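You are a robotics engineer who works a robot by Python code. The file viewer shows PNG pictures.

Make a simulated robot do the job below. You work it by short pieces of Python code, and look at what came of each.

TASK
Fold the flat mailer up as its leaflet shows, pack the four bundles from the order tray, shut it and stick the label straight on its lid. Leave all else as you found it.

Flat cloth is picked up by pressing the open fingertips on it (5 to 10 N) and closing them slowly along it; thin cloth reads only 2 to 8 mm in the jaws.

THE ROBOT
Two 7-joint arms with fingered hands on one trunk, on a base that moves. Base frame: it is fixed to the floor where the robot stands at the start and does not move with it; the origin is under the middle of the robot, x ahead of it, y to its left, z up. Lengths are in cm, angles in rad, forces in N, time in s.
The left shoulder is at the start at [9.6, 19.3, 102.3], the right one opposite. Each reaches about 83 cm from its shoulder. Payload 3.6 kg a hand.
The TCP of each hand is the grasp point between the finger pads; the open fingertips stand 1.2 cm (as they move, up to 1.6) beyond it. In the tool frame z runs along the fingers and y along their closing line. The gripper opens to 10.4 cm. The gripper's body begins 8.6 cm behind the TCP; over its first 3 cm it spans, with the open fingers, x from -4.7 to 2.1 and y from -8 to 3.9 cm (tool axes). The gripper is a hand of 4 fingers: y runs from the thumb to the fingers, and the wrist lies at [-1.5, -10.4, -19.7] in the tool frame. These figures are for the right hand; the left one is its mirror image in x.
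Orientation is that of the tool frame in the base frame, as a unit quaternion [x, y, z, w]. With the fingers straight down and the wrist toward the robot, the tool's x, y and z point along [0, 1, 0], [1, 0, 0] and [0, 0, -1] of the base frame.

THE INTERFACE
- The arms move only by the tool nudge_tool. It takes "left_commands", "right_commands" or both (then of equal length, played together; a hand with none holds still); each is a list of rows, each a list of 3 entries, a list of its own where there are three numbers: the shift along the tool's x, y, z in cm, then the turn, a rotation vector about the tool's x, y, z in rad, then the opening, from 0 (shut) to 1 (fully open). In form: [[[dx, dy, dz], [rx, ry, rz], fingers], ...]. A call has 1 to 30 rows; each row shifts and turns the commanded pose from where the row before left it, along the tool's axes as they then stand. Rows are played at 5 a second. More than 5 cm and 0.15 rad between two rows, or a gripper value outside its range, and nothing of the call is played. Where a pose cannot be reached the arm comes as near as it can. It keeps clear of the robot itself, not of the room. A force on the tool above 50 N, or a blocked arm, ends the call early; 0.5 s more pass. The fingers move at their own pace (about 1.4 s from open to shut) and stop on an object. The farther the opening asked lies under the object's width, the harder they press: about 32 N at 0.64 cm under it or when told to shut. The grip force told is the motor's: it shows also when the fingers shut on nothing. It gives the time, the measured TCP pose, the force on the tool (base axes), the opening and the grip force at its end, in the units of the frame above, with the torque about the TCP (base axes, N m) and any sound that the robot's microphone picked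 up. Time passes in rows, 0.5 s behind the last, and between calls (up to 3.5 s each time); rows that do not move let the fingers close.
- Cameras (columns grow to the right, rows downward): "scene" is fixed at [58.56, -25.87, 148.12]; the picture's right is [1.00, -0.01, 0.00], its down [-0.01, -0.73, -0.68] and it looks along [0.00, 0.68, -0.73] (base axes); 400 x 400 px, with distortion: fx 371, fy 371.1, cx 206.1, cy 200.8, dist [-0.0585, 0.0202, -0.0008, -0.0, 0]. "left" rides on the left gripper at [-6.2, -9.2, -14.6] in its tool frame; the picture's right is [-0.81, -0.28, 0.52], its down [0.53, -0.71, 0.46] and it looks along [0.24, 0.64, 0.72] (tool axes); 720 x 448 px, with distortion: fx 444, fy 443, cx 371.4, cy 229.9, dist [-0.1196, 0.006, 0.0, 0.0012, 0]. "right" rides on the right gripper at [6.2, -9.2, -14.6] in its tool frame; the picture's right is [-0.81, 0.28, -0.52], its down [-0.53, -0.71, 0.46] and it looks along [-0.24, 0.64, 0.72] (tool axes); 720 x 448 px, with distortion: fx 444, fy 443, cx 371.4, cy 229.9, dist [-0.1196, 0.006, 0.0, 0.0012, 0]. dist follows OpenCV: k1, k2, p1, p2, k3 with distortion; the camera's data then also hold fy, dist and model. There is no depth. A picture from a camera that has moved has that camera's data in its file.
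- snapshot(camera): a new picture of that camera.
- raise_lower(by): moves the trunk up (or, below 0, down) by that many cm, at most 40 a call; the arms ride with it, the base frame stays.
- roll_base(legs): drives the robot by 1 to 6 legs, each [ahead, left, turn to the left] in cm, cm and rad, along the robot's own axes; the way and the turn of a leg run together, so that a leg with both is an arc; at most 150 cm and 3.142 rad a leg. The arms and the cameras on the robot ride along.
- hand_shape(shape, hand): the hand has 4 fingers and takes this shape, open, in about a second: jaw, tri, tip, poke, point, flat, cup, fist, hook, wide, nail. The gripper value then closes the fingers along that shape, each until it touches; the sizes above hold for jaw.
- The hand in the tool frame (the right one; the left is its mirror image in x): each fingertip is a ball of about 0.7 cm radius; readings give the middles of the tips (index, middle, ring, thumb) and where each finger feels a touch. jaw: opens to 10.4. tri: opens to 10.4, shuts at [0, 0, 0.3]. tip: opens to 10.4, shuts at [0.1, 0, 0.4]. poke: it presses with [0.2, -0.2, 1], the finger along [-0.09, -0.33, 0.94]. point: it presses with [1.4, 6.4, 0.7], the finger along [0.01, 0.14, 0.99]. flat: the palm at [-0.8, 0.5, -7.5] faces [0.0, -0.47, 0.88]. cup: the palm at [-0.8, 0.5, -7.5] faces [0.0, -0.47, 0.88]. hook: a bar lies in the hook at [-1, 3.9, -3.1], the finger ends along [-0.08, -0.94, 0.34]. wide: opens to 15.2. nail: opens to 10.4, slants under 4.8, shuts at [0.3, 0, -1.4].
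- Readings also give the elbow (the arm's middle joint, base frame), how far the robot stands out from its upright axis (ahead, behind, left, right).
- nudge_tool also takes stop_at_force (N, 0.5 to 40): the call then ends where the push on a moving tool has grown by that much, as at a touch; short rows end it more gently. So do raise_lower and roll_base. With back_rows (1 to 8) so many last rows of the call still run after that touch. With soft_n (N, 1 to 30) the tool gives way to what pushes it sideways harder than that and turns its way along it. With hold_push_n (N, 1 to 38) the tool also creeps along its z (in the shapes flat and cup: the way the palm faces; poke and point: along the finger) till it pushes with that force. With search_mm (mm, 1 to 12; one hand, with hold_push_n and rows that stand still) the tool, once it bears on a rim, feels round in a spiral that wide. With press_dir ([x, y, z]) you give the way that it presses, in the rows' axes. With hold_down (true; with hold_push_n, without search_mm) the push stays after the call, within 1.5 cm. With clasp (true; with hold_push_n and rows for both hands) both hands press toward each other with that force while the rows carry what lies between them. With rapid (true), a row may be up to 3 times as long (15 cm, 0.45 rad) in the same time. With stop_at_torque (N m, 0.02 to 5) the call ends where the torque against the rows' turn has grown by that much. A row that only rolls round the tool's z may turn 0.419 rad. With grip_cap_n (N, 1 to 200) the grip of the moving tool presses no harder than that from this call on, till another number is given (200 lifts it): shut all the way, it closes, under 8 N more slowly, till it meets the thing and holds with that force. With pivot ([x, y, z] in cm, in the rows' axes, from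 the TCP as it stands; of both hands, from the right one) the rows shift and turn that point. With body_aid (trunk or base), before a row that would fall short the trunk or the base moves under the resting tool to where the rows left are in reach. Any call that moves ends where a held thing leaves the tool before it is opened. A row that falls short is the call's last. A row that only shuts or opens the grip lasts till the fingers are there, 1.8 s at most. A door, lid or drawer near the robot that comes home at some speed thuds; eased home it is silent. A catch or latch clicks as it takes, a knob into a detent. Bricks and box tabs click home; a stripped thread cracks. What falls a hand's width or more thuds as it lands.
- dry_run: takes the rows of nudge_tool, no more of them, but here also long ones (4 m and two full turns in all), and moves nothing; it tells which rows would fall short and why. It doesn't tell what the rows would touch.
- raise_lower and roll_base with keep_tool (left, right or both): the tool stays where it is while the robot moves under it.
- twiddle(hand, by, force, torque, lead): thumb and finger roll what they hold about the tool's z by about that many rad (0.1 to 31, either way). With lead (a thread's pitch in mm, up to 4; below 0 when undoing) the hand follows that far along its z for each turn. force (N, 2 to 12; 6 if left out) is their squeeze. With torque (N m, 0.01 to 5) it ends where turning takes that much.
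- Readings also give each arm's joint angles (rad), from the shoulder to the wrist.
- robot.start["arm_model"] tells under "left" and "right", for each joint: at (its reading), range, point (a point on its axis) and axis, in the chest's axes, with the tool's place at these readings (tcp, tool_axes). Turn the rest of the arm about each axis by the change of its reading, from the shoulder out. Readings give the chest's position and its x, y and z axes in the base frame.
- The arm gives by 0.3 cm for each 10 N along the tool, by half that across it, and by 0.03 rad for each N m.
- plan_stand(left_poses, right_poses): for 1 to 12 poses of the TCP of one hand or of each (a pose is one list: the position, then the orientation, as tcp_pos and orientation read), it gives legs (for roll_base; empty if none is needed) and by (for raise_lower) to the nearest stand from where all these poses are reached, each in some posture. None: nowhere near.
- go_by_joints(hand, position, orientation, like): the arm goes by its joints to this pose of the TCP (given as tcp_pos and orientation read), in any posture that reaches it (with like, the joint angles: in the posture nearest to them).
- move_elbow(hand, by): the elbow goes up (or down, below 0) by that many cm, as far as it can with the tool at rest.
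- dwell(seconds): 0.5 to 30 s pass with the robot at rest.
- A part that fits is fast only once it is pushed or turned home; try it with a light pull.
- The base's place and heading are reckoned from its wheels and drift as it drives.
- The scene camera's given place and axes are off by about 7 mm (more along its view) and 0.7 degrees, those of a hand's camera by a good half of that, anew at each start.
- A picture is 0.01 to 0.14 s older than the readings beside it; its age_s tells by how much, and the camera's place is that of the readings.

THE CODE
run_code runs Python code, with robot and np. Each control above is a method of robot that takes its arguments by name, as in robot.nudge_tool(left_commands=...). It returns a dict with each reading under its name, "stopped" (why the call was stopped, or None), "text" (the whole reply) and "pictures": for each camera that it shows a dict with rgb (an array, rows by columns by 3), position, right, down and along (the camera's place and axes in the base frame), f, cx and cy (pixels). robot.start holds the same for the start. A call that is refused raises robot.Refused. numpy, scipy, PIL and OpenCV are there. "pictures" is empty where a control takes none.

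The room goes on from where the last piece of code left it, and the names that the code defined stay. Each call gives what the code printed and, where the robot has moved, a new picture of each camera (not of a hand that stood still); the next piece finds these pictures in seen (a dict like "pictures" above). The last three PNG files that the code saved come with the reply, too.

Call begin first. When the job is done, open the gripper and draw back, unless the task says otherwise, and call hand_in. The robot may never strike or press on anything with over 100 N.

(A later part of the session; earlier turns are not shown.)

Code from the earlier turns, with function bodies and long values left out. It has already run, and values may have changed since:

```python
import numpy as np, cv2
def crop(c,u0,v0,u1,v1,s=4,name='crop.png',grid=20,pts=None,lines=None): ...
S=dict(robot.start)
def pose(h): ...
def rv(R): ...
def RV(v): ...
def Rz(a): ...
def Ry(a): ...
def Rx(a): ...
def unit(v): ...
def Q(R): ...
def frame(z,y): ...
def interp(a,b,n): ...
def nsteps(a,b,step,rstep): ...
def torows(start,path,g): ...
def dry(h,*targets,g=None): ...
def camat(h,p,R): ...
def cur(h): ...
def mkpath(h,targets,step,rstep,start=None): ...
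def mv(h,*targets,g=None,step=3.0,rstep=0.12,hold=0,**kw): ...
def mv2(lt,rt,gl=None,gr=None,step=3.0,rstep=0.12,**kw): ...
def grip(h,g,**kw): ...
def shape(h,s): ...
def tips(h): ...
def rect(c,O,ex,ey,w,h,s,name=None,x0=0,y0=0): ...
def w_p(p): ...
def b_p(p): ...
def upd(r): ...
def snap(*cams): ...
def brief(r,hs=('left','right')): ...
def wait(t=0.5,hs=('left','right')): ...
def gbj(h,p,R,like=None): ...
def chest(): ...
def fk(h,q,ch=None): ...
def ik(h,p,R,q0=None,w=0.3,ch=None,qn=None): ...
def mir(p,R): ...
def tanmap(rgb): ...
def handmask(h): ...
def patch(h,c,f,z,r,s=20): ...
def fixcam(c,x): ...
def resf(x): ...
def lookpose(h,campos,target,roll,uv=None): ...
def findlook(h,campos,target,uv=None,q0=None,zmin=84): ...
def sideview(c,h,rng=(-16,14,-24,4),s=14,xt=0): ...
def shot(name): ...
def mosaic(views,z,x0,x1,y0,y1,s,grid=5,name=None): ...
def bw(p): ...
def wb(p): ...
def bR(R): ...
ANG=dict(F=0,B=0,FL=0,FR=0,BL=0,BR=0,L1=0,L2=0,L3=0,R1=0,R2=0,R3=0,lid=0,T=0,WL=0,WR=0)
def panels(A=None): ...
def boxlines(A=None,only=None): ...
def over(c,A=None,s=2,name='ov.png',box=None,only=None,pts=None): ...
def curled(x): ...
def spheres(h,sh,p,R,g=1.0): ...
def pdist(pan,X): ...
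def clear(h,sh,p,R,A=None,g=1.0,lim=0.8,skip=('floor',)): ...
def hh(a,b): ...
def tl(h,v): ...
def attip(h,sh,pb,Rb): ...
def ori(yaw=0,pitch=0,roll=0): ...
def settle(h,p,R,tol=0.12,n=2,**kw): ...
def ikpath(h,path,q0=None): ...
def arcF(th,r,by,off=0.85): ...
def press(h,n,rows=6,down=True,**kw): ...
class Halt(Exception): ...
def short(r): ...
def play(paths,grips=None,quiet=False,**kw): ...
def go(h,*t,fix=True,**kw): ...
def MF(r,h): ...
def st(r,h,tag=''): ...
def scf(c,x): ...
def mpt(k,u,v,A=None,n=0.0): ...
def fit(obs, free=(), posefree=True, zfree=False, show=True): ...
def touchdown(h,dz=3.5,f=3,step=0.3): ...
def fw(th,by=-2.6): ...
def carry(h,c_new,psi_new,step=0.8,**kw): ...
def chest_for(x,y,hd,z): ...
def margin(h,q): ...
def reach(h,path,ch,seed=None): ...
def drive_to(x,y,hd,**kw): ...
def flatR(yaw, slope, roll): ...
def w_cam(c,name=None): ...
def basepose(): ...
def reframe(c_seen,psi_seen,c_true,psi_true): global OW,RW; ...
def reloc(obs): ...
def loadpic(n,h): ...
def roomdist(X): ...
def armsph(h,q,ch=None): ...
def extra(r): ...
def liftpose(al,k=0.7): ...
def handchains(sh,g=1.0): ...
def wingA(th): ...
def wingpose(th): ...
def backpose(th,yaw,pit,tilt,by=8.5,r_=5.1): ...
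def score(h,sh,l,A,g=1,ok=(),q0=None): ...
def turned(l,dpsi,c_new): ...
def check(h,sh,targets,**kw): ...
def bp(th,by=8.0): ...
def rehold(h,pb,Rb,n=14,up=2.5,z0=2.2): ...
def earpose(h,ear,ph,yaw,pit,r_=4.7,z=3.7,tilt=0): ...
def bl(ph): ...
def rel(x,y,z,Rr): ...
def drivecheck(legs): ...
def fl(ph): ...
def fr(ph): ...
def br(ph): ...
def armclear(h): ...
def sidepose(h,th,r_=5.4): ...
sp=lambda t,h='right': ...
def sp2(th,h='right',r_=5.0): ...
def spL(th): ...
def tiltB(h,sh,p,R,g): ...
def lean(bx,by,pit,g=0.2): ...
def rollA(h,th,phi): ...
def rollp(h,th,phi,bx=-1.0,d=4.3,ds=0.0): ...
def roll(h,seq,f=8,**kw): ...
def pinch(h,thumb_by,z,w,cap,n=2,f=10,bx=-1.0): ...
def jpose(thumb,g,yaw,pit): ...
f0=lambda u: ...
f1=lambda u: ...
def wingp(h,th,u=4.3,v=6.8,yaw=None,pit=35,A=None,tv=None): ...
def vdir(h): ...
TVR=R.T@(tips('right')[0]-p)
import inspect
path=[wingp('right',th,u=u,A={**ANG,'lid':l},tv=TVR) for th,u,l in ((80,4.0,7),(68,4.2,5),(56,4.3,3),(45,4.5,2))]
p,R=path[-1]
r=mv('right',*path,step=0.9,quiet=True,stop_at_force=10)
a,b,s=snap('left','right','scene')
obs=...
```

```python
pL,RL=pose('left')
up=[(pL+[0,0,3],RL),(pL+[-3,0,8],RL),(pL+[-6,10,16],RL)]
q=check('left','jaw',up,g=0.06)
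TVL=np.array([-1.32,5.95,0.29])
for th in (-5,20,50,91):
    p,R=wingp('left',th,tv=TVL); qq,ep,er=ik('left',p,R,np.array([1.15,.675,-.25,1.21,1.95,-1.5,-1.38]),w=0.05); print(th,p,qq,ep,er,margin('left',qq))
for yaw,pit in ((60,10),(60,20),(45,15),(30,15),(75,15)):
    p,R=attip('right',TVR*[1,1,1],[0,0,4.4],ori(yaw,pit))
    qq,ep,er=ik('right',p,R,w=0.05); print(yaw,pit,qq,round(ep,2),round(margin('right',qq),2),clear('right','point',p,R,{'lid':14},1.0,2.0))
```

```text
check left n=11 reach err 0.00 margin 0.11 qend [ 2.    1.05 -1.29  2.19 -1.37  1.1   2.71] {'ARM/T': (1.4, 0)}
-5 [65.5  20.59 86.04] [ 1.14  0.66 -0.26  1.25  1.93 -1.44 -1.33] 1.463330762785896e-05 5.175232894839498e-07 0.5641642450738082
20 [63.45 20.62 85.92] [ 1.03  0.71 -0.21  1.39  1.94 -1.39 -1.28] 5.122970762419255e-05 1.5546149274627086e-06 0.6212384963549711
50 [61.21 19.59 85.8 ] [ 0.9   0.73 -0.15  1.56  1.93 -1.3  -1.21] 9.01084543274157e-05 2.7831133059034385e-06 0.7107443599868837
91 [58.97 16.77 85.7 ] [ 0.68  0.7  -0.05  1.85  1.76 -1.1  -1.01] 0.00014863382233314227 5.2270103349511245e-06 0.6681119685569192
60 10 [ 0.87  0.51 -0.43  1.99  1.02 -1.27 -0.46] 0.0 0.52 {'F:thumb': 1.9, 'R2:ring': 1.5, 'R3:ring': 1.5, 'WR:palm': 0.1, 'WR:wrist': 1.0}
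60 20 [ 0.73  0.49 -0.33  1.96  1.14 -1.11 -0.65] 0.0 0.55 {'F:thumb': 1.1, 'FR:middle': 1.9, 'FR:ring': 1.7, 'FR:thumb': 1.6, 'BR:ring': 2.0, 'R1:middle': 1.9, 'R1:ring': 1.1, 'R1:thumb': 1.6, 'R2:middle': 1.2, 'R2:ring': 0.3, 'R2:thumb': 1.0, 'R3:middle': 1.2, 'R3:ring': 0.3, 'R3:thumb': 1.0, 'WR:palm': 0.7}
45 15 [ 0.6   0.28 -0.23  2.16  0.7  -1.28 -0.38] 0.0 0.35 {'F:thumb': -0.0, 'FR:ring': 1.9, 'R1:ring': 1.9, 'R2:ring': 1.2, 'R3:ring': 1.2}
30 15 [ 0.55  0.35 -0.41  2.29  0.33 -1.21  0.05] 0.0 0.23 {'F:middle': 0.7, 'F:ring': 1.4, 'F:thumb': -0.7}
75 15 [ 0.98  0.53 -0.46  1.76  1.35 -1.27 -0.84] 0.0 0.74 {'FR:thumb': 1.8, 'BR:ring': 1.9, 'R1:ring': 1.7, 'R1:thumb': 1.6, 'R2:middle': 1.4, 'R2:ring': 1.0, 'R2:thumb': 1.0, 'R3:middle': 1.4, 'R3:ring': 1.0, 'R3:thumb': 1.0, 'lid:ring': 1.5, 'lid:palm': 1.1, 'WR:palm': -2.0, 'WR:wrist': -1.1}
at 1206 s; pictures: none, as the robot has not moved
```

```python
go('left',up[0],step=1.0)
go('left',*up[1:],step=2.5)
for yaw,pit in ((60,10),(45,10),(45,20),(30,10),(30,20)):
    R=bR(ori(yaw,pit)); p=bw([0,0,4.75])
    qq,ep,er=ik('right',p,R,w=0.05); print(yaw,pit,qq,round(ep,2),round(margin('right',qq),2),clear('right','jaw',p,R,{'lid':14},0.06,2.0))
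print(S['left_joint angles'])
s=snap('scene'); over(s,s=6,box=(90,60,290,240),name='s.png')
```

```text
left at [58.3   0.2  83.86] err [-0.03 -0.04 -0.02] F=[ 0.17  0.79 -0.2 ] q=[ 1.81  0.67 -1.47  1.87 -1.71  0.89  2.75]
  left at [52.33 10.22 96.88] err [ 0.   -0.02  0.  ] F=[ 0.06 -0.13 -0.3 ] q=[ 2.    1.05 -1.29  2.19 -1.37  1.09  2.71]
60 10 [ 0.98  0.37 -0.55  1.94  0.89 -1.3  -0.35] 0.0 0.58 {'lid:ring': 0.6, 'lid:palm': 0.4}
45 10 [ 0.91  0.33 -0.55  2.05  0.61 -1.31 -0.07] 0.0 0.47 {'lid:middle': 1.8, 'lid:ring': 0.6, 'lid:palm': 0.7}
45 20 [ 0.67  0.11 -0.29  2.09  0.59 -1.26 -0.41] 0.0 0.43 {'lid:ring': 1.6, 'lid:palm': 1.7}
30 10 [ 0.86  0.28 -0.6   2.12  0.32 -1.37  0.21] 0.0 0.4 {'lid:middle': 1.7, 'lid:ring': 0.9, 'lid:palm': 1.2}
30 20 [ 0.58  0.03 -0.34  2.17  0.24 -1.22 -0.19] 0.0 0.35 {}
[2.004, 1.051, -1.292, 2.192, -1.37, 1.093, 2.714]
at 1210 s; pictures: scene, left, s.png
```

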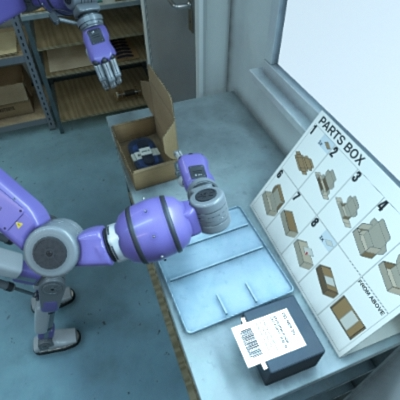

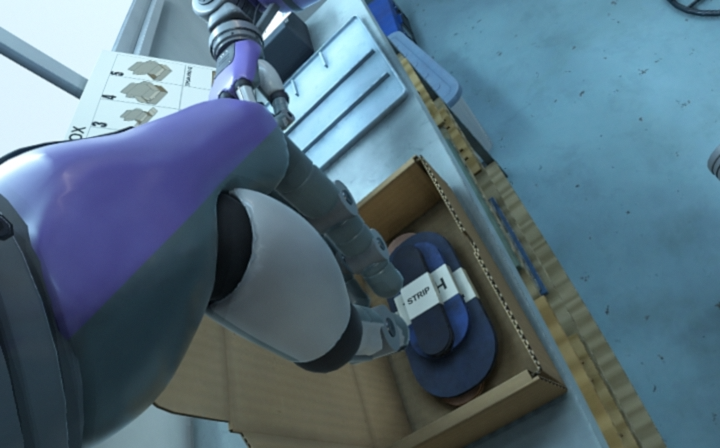

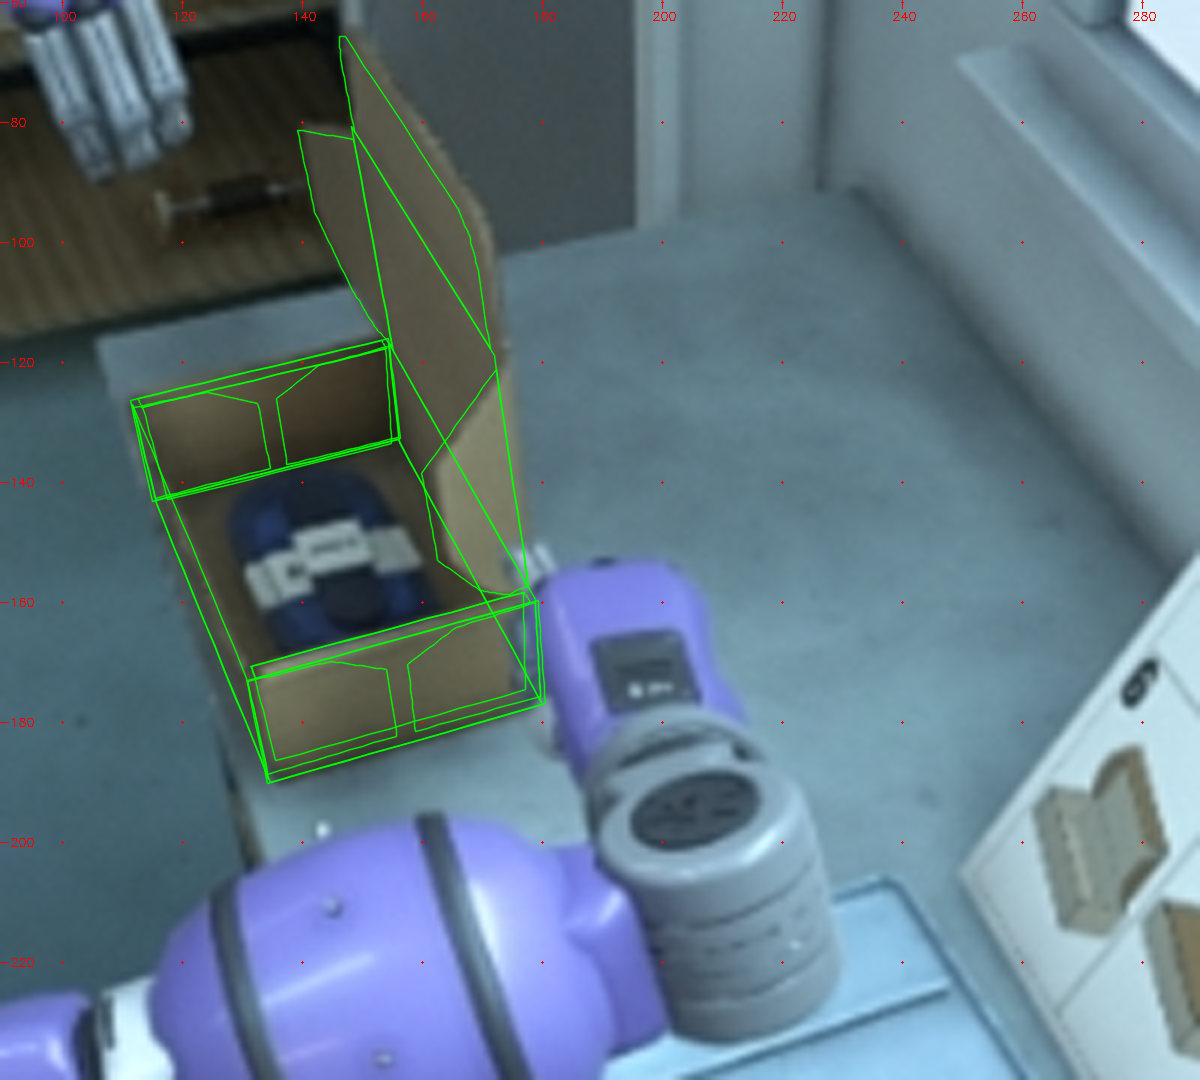

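```python
def simflip(h,q0,q1,sh='jaw',g=0.06,n=25):
    out={}; zmin=999
    for t in np.linspace(0,1,n):
        q=q0+(q1-q0)*t; p,R,_=fk(h,q); X,r=armsph(h,q); Y,s_,lab=spheres(h,sh,p,R,g); X=np.vstack([X,Y]); r=np.r_[r,s_]
        for k,d in roomdist(X).items(): out[k]=min(out.get(k,99),round(float((d-r).min()),1))
        out['box']=min(out.get('box',99),round(float(min((pdist(pan,wb(X))-r).min() for pan in panels().values())),1))
    return out
P0=np.array([48,28,103.]); RL=pose('left')[1]
q0=check('left','jaw',[(P0,RL)],g=0.06)
P1=np.array([54,28,100.]); R1=bR(ori(-75,35))
q1,ep,er=ik('left',P1,R1,np.array([1.15,.675,-.25,1.21,1.95,-1.5,-1.38]),w=0.05); print(q1,ep,er)
print(simflip('left',q0,q1))
```

```text
check left n=8 reach err 0.00 margin 0.31 qend [ 2.05  1.55 -1.15  2.08 -0.93  1.39  2.18] {}
[ 0.76  0.9   0.33  1.81  2.08 -1.51 -0.89] 0.00018035815956864265 4.268870960538376e-06
{'table': 22.6, 'wall': 22.6, 'sill': 26.1, 'door': 10.4, 'handle': 11.7, 'tray': 53.8, 'disp': 80.5, 'leaflet': 59.4, 'box': 13.7}
at 1210 s; pictures: none, as the robot has not moved
```

```python
go('left',(P0,RL),step=3)
r=gbj('left',P1,R1,q1.tolist())
print(pose('left')[0],S['left_joint angles'])
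shape('left','point'); upd(robot.dwell(seconds=1.5)); print(S['left_fingertips'],S['right_fingertips'])
s=snap('scene')
```

```text
left at [ 48.08  27.88 102.93] err [ 0.08 -0.12 -0.07] F=[ 0.47 -0.17  0.  ] q=[ 2.    1.54 -1.09  2.08 -0.94  1.39  2.2 ]
t=1217.3 stop=None
  left p=[53.99 28.05 99.99] F=[ 0.22 -0.29 -0.4 ] T=[-0.02  0.01  0.01] w=0.36 gf=0.2
  ! stops so far: 1
[0.586, 1.208, 0.213, 1.815, 2.36, -1.237, -1.094]
[53.99 28.05 99.99] [0.586, 1.208, 0.213, 1.815, 2.36, -1.237, -1.094]
left point None [[-1.41, 6.42, -0.06], [1.03, -0.76, -5.47], [2.47, -1.04, -5.8], [-1.86, 3.39, -2.78]]
[[-1.39, 6.13, 0.01], [0.96, -0.74, -5.73], [2.46, -0.99, -6.29], [-1.81, 3.09, -2.7]] [[1.45, 6.17, -0.02], [-1.07, -0.73, -5.6], [-2.46, -1.03, -6.33], [1.85, 3.12, -2.72]]
at 1220 s; pictures: scene, left
```

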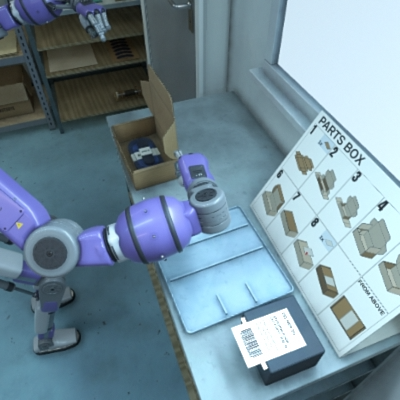

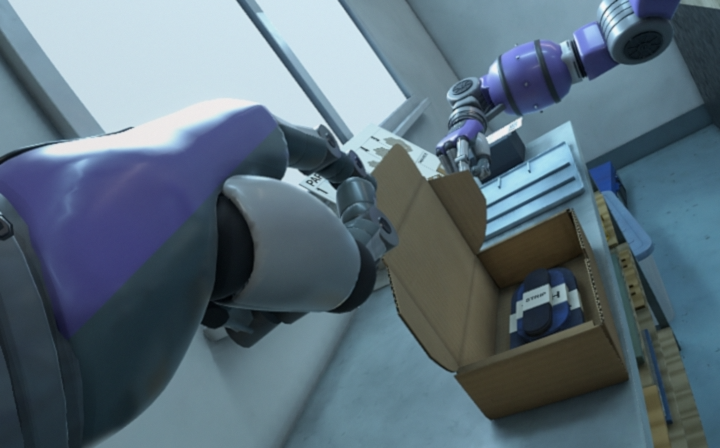

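```python
TVL=np.array([-1.39,6.15,0.0]); TVR=np.array([1.45,6.2,0.0])
pR,RR=pose('right')
t1=(pR+[-5,-4,7],RR)
Rj=bR(ori(45,14))
path=[t1,(bw([-5,-8,16]),Rj),(bw([-0.8,0,12]),Rj),(bw([-0.2,0,6.2]),Rj)]
check('right','point',[t1])
check('right','jaw',path[1:],g=0.06,start=t1)
go('right',t1)
shape('right','jaw'); grip('right',0.06,grip_cap_n=32)
go('right',*path[1:])
a,b,s=snap('left','right','scene'); over(b,s=2,name='b.png'); over(a,s=2,name='a.png')
```

```text
check right n=4 reach err 0.00 margin 0.44 qend [ 1.04  0.86 -0.1   1.46  2.09 -1.57 -1.21] {}
check right n=15 reach err 0.00 margin 0.12 qend [ 0.98  0.49 -0.68  2.1   0.66 -1.16  0.09] {}
  right at [ 59.61 -24.87  92.87] err [-0.02  0.08 -0.1 ] F=[ 0.45  0.37 -0.5 ] q=[ 1.03  0.85 -0.1   1.46  2.08 -1.57 -1.21]
right jaw None [[0.6, 5.87, 0.3], [-1.1, 5.56, 0.45], [-2.76, 5.24, 0.21], [0.13, -5.54, 0.2]]
t=1227.0 stop=None
  right p=[ 59.6  -24.89  92.84] F=[ 0.2  -1.24 -0.5 ] T=[-0.01  0.   -0.01] w=0.63 gf=0.0
  ! left_mean force: [-0.09, 0.0, 0.02]
  ! right_mean force: [0.01, -0.02, 0.07]
  ! stops so far: 1
  right at [58.39  0.53 82.24] err [-0.06  0.03 -0.01] F=[-0.11 -0.92  0.6 ] q=[ 1.03  0.54 -0.75  2.1   0.67 -1.11  0.15]
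at 1230 s; pictures: scene, right, b.png, a.png
```

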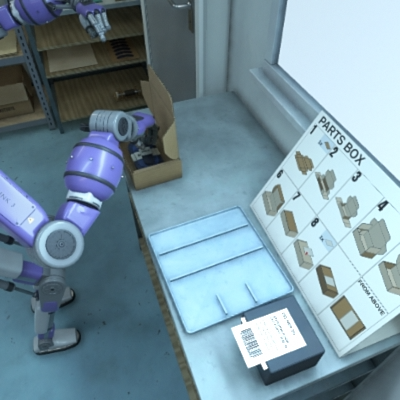

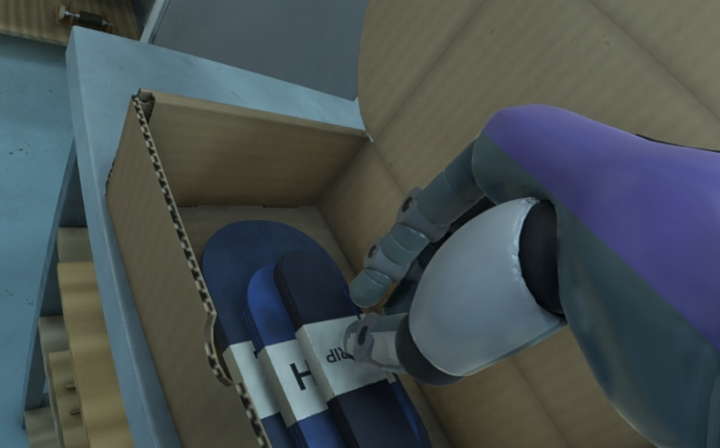

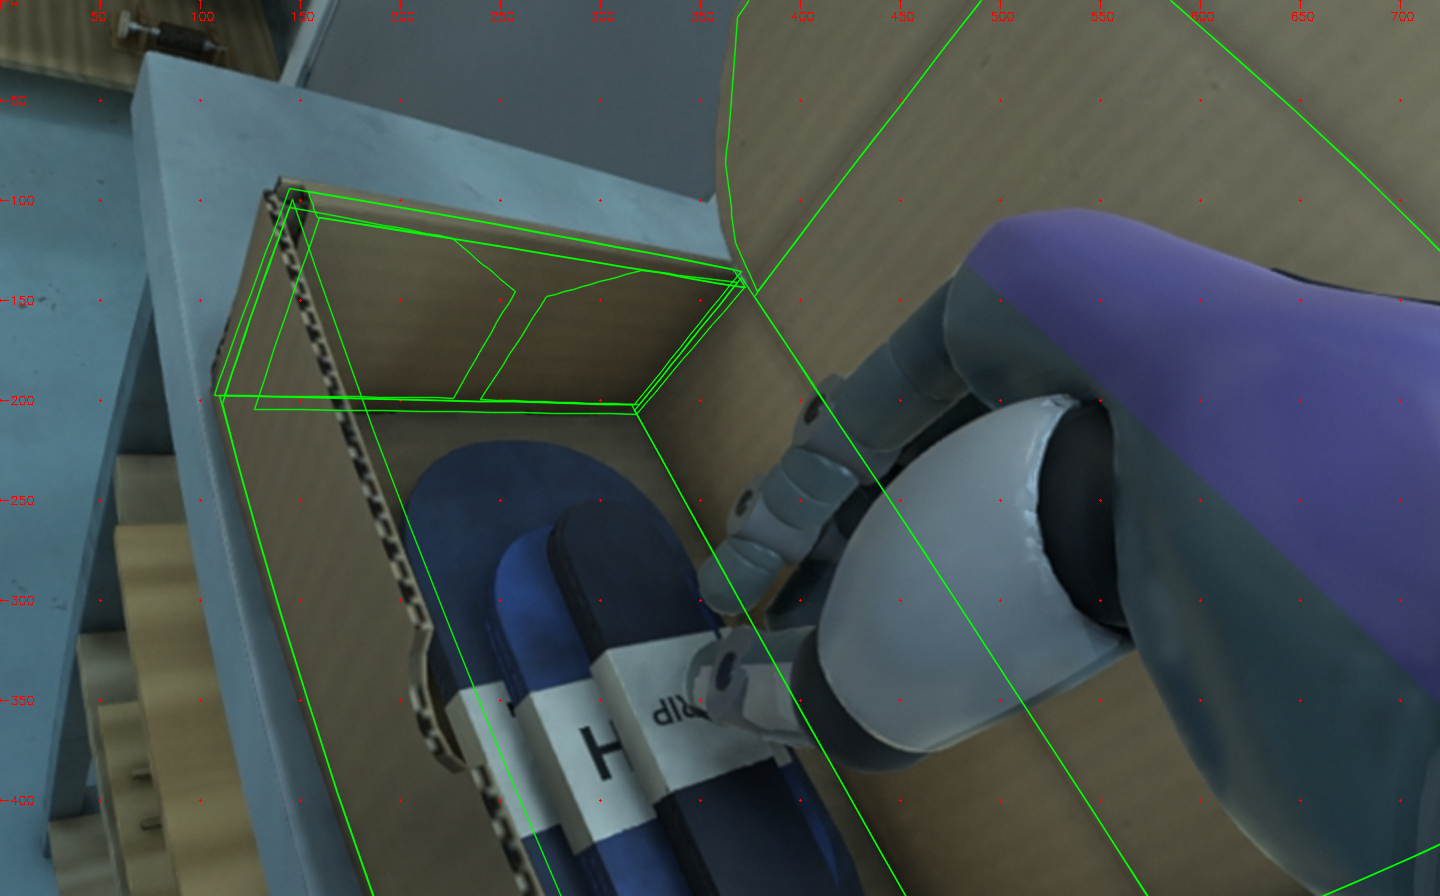

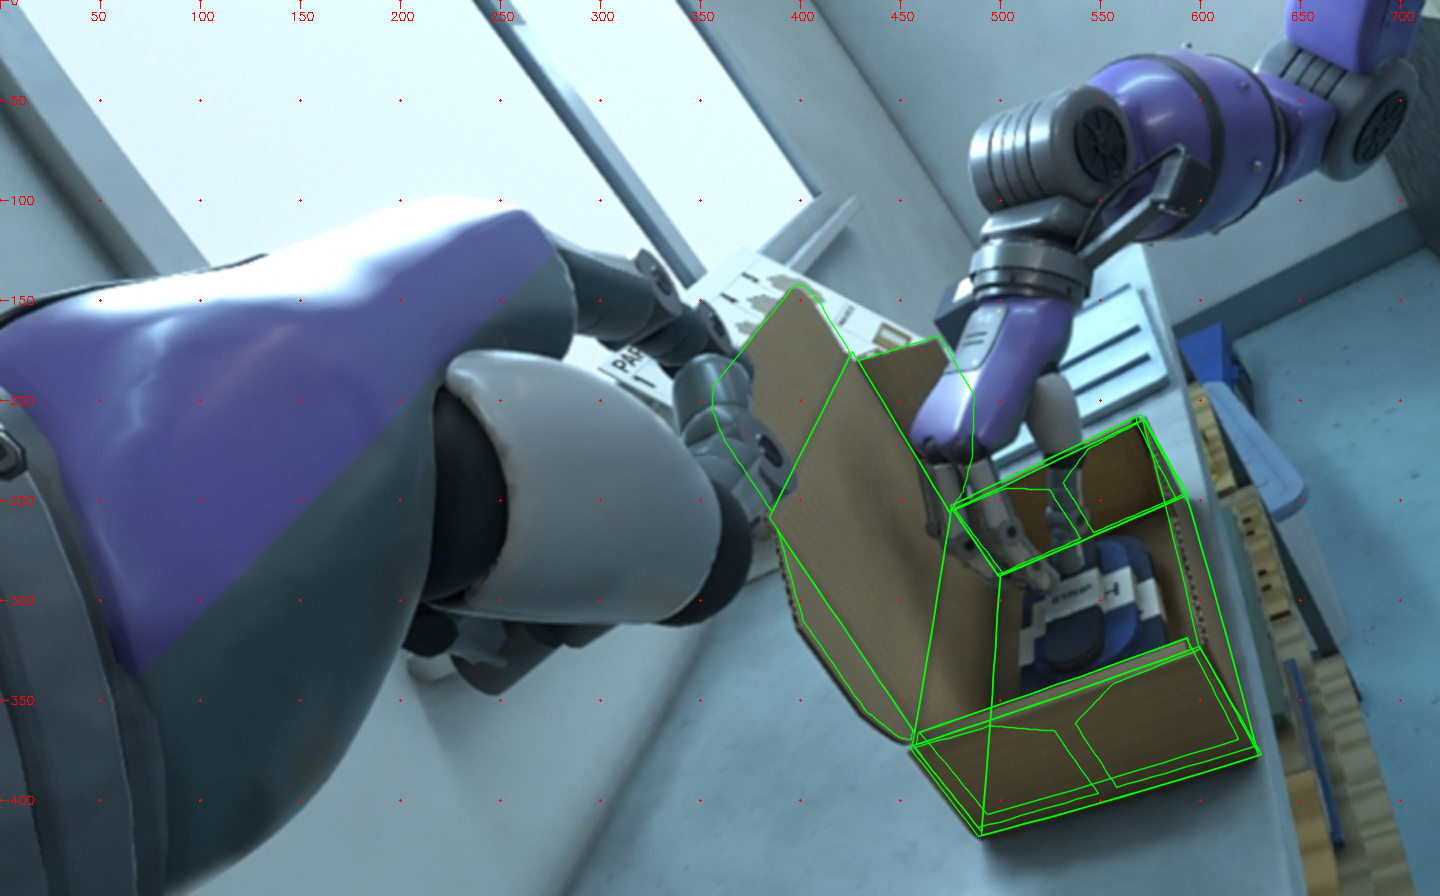

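```python
ANG['F']=86.5
p,R=pose('right'); go('right',(p+[0.2,0,0],bR(ori(45,8))))
touchdown('right',2.5,3,0.3)
r=press('right',18,rows=8,press_dir=vdir('right'))
pre=wingp('left',-5,tv=TVL); far=(pre[0]+[0,5,6],pre[1])
check('left','point',[far,pre],g=1.0)
print(hh(('left','point',*wingp('left',91,tv=TVL)),('right','jaw',*pose('right'),0.06)))
```

```text
right at [58.66  0.59 82.1 ] err [ 0.07  0.07 -0.14] F=[ 0.96  0.62 -0.6 ] q=[ 1.12  0.5  -0.78  2.05  0.71 -1.25  0.17]
  !! ["stopped in row 6 (right hand): the force on the tool changed by as much as was asked; the commanded pose now lies on the row's line, as far along as the tool got"]
touchdown tip [0.24 1.39 4.67] F [0.27 1.07 1.1 ] touch [None, None, None, [0.24, -1.37, 1.29]] | stopped in row 6 (right hand): the force on the tool changed by as much as was asked; the commanded pose now lies on the row's line, as far along as the tool got 
t=1235.8 stop=None
  right p=[58.6   0.58 80.9 ] F=[ 0.33  0.63 18.3 ] T=[-0.12  0.13  0.02] w=0.73 gf=0.0
  ! left_mean force: [0.34, 0.02, 0.11]
  ! right_mean force: [-0.52, -1.92, 15.64]
  ! right_touch: [-, -, -, [0.26, -1.08, 1.16]]
  ! stops so far: 1
check left n=10 reach err 0.00 margin 0.50 qend [ 1.17  0.72 -0.37  1.24  2.02 -1.38 -1.37] {}
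(7.1, 'index', 'index')
at 1236 s; pictures: scene, right
```

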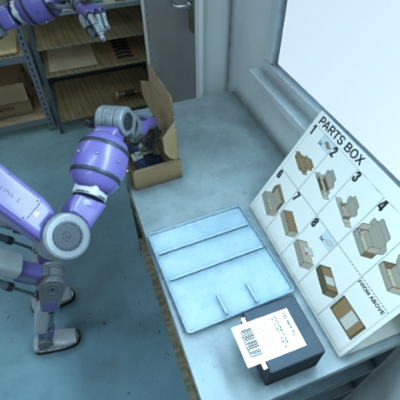

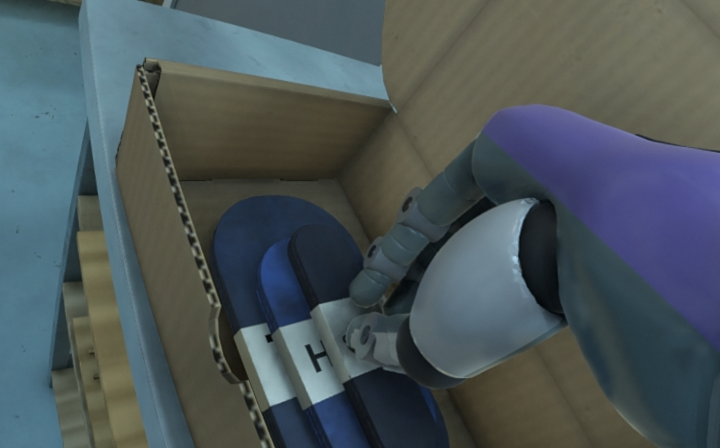

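```python
go('left',far,pre,step=2.5)
a,b,s=snap('left','right','scene'); over(a,s=2,name='a.png'); over(b,s=2,name='b.png')
print(wb(tips('left')[0]),S['left_fingertips'][0],S['left_joint angles'])
```

```text
left at [65.63 20.55 85.61] err [ 0.06 -0.06 -0.08] F=[ 0.5  -0.07  0.7 ] q=[ 1.17  0.74 -0.4   1.24  2.06 -1.36 -1.39]
[ 7.61 14.37 13.09] [-1.39, 6.13, 0.01] [1.169, 0.737, -0.403, 1.236, 2.056, -1.363, -1.389]
at 1239 s; pictures: scene, left, a.png, b.png
```

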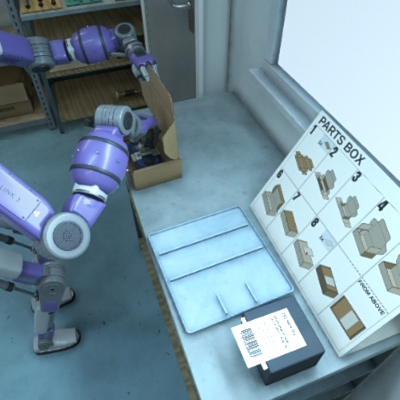

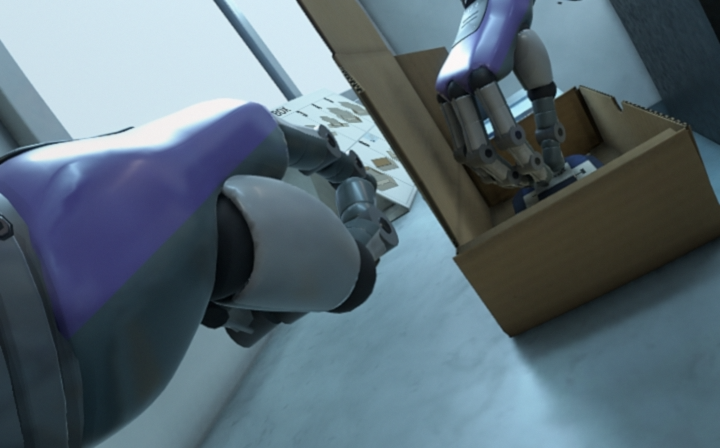

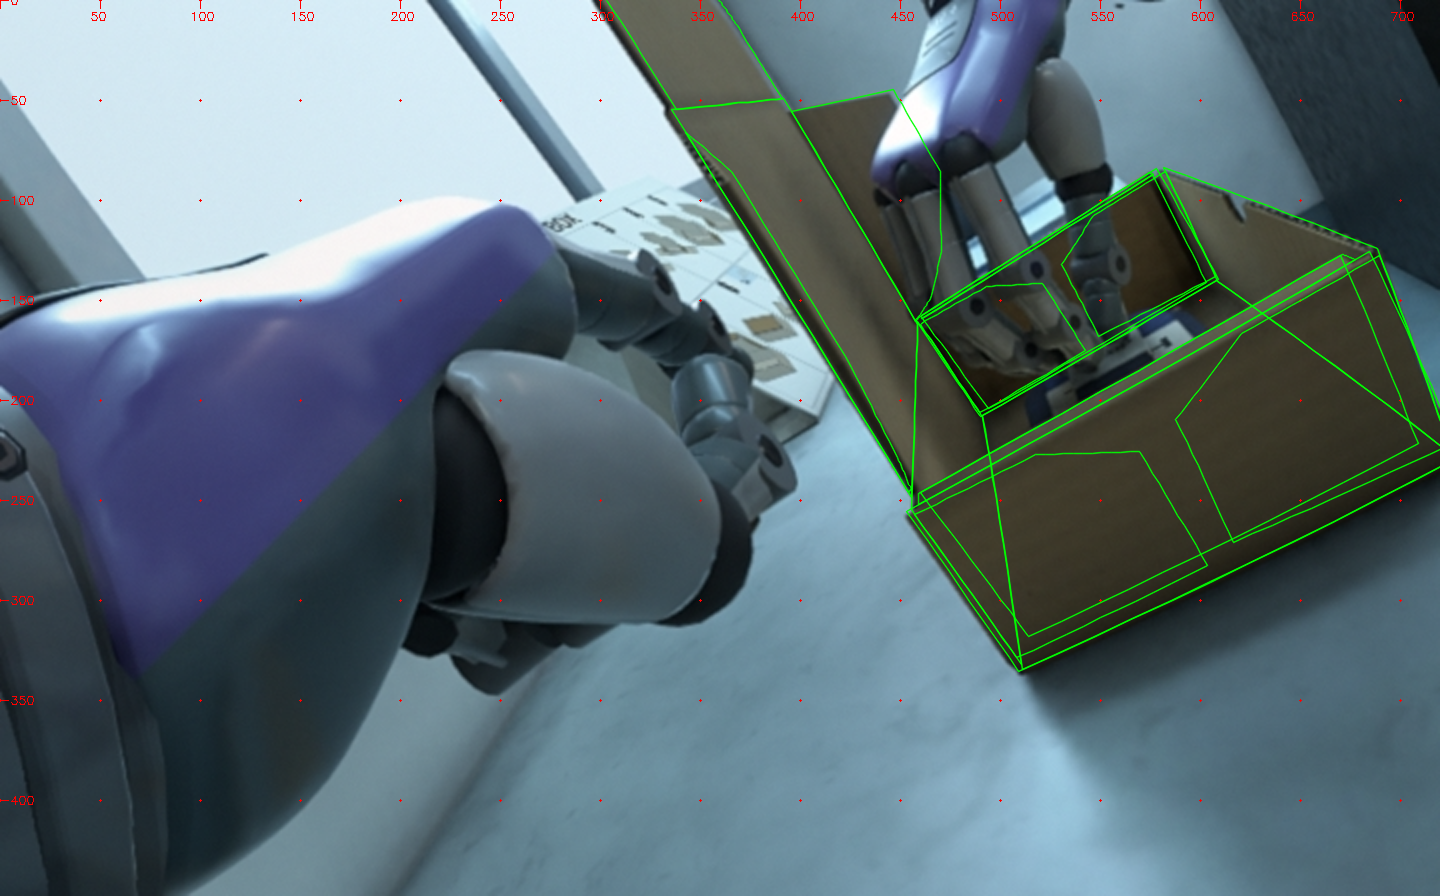

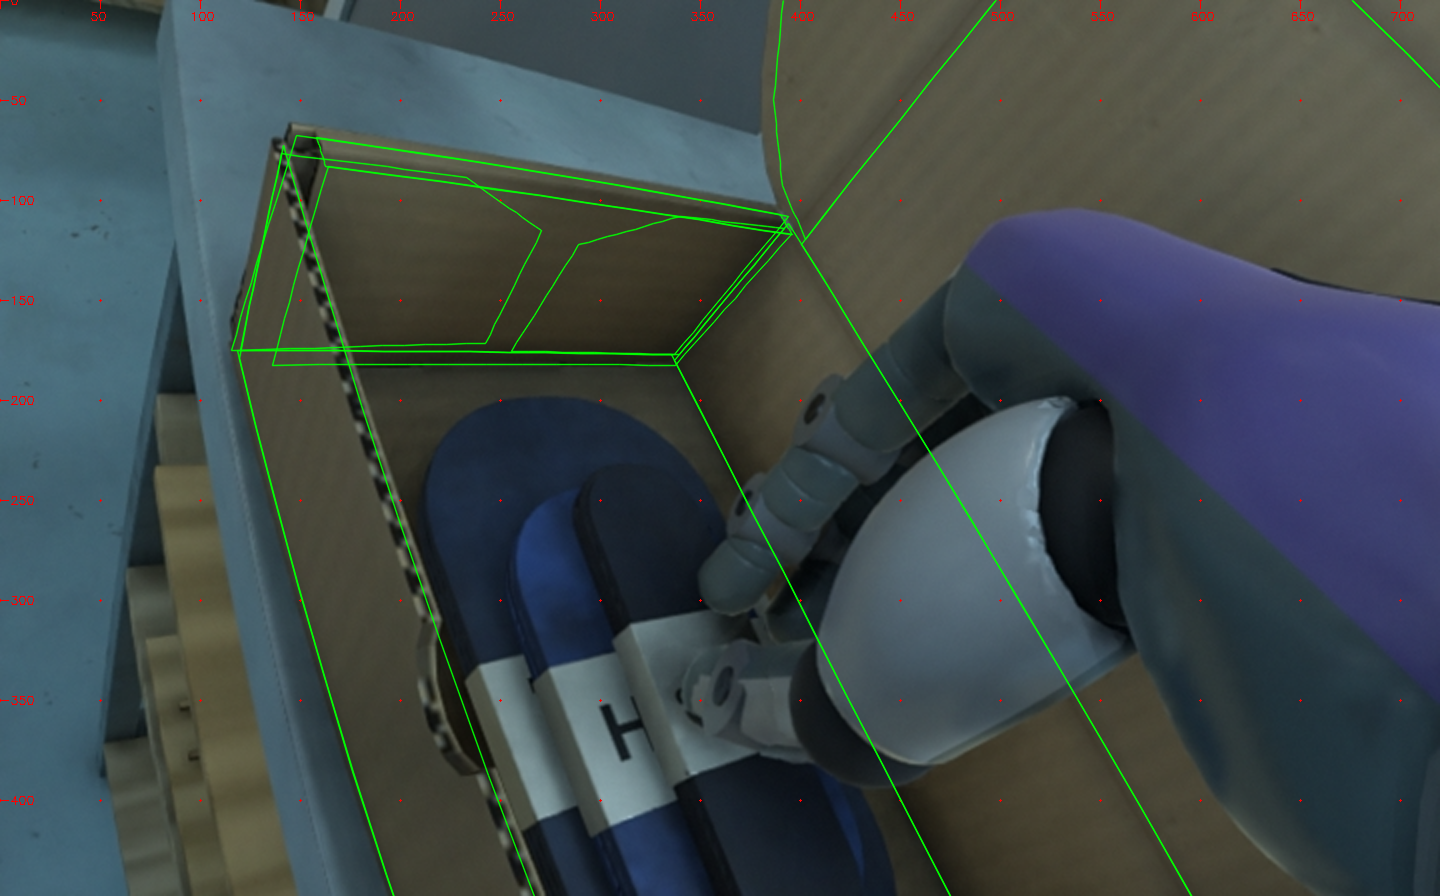

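```python
ANG['B']=90
path=[wingp('left',th,u=4.2,A={**ANG,'lid':l},tv=TVL) for th,l in ((5,4),(12,6),(18,9),(25,12),(33,13),(41,13),(49,13),(56,13))]
r=mv('left',*path,step=0.7,quiet=True,stop_at_force=10); st(r,'left','56')
print(S['right_contact_force'])
a,b,s=snap('left','right','scene'); over(a,A={'WL':56,'lid':13},s=2,name='a.png'); over(b,A={'WL':56,'lid':13},s=2,name='b.png')
```

```text
56 tip [ 2.48 13.37 12.28] F [2.73 2.33 0.  ] touch [[-1.73, 6.79, 0.47], None, None, None] | None []
[-1.27 -0.29 17.3 ]
at 1242 s; pictures: scene, left, a.png, b.png
```

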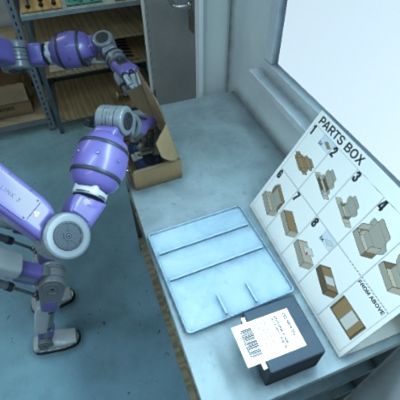

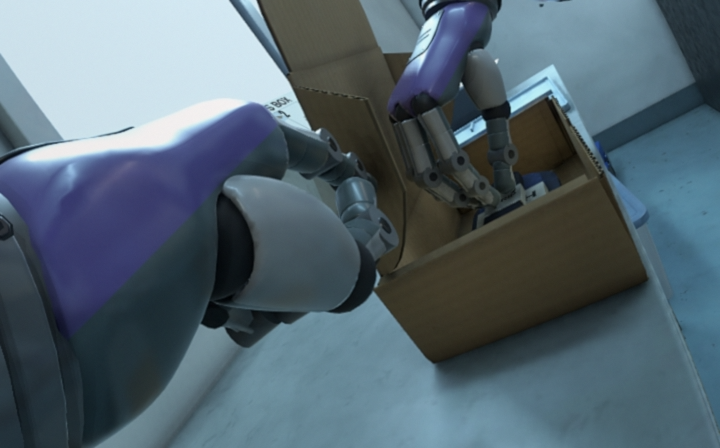

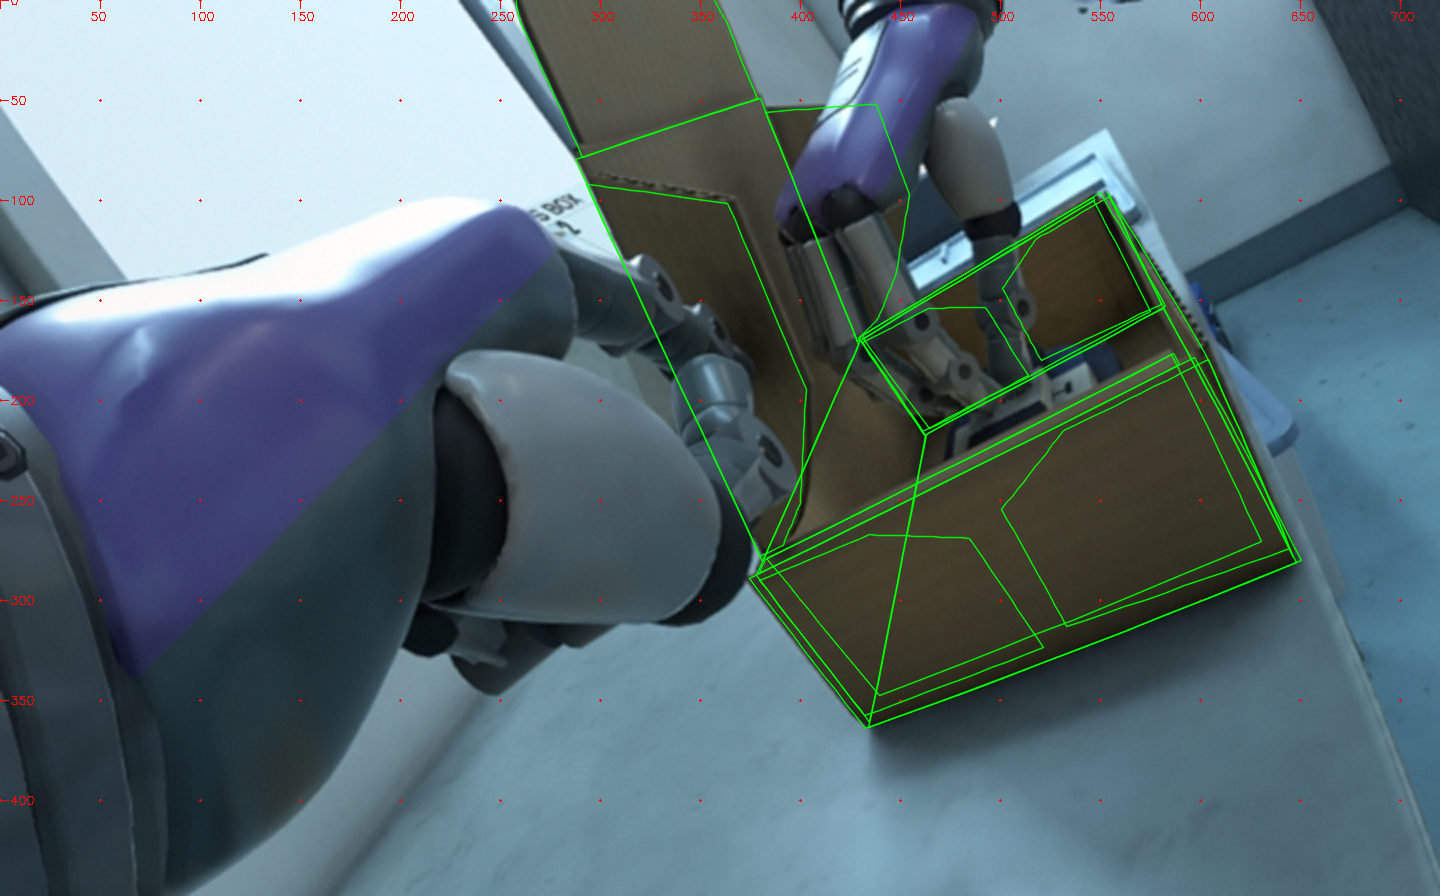

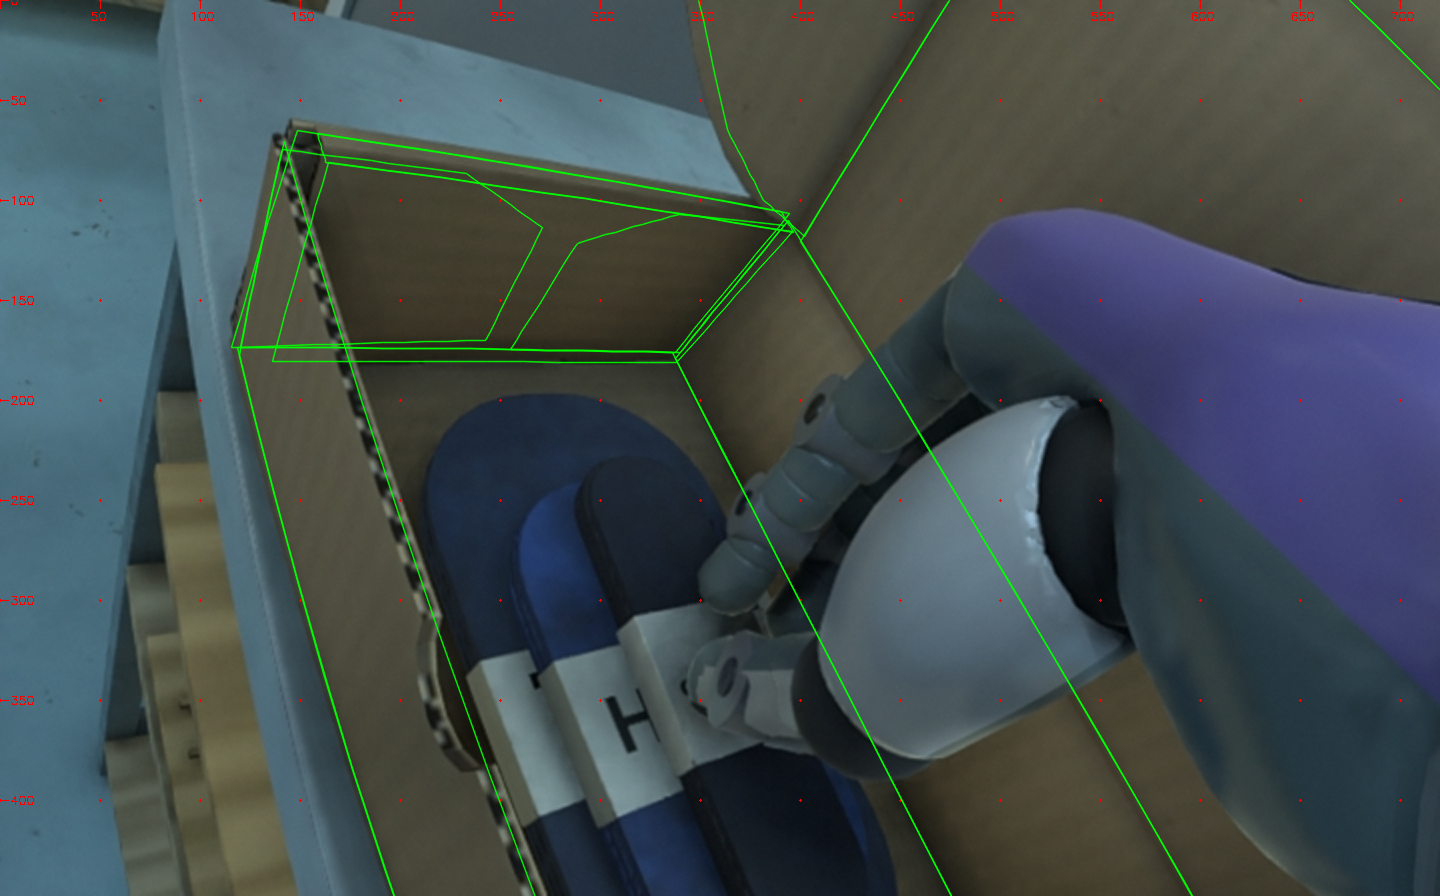

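```python
path=[wingp('left',th,u=u,A={**ANG,'lid':l},tv=TVL) for th,u,l in ((62,4.2,13),(70,4.1,12),(78,4.0,11),(86,3.9,10),(91,3.9,9))]
r=mv('left',*path,step=0.7,quiet=True,stop_at_force=10); st(r,'left','91')
a,b,s=snap('left','right','scene'); over(a,A={'WL':91,'lid':7},s=2,name='a.png')
path=[wingp('left',th,u=u,A={**ANG,'lid':l},tv=TVL) for th,u,l in ((80,4.0,7),(68,4.2,5),(56,4.3,3),(45,4.5,2))]
p,R=path[-1]; path.append((p+bR(np.eye(3))@[0,2.5,0.5],R))
r=mv('left',*path,step=0.9,quiet=True,stop_at_force=10); st(r,'left','off')
ANG.update(WL=57,lid=5)
a,b,s=snap('left','right','scene'); over(a,s=2,name='a2.png')
```

```text
91 tip [ 1.66 10.68 12.42] F [0.38 1.99 0.7 ] touch [[-1.9, 6.86, 0.53], None, None, None] | None []
off tip [ 3.79 16.49 13.38] F [0.45 0.37 0.1 ] touch None | None []
at 1247 s; pictures: scene, left, a.png, a2.png
```

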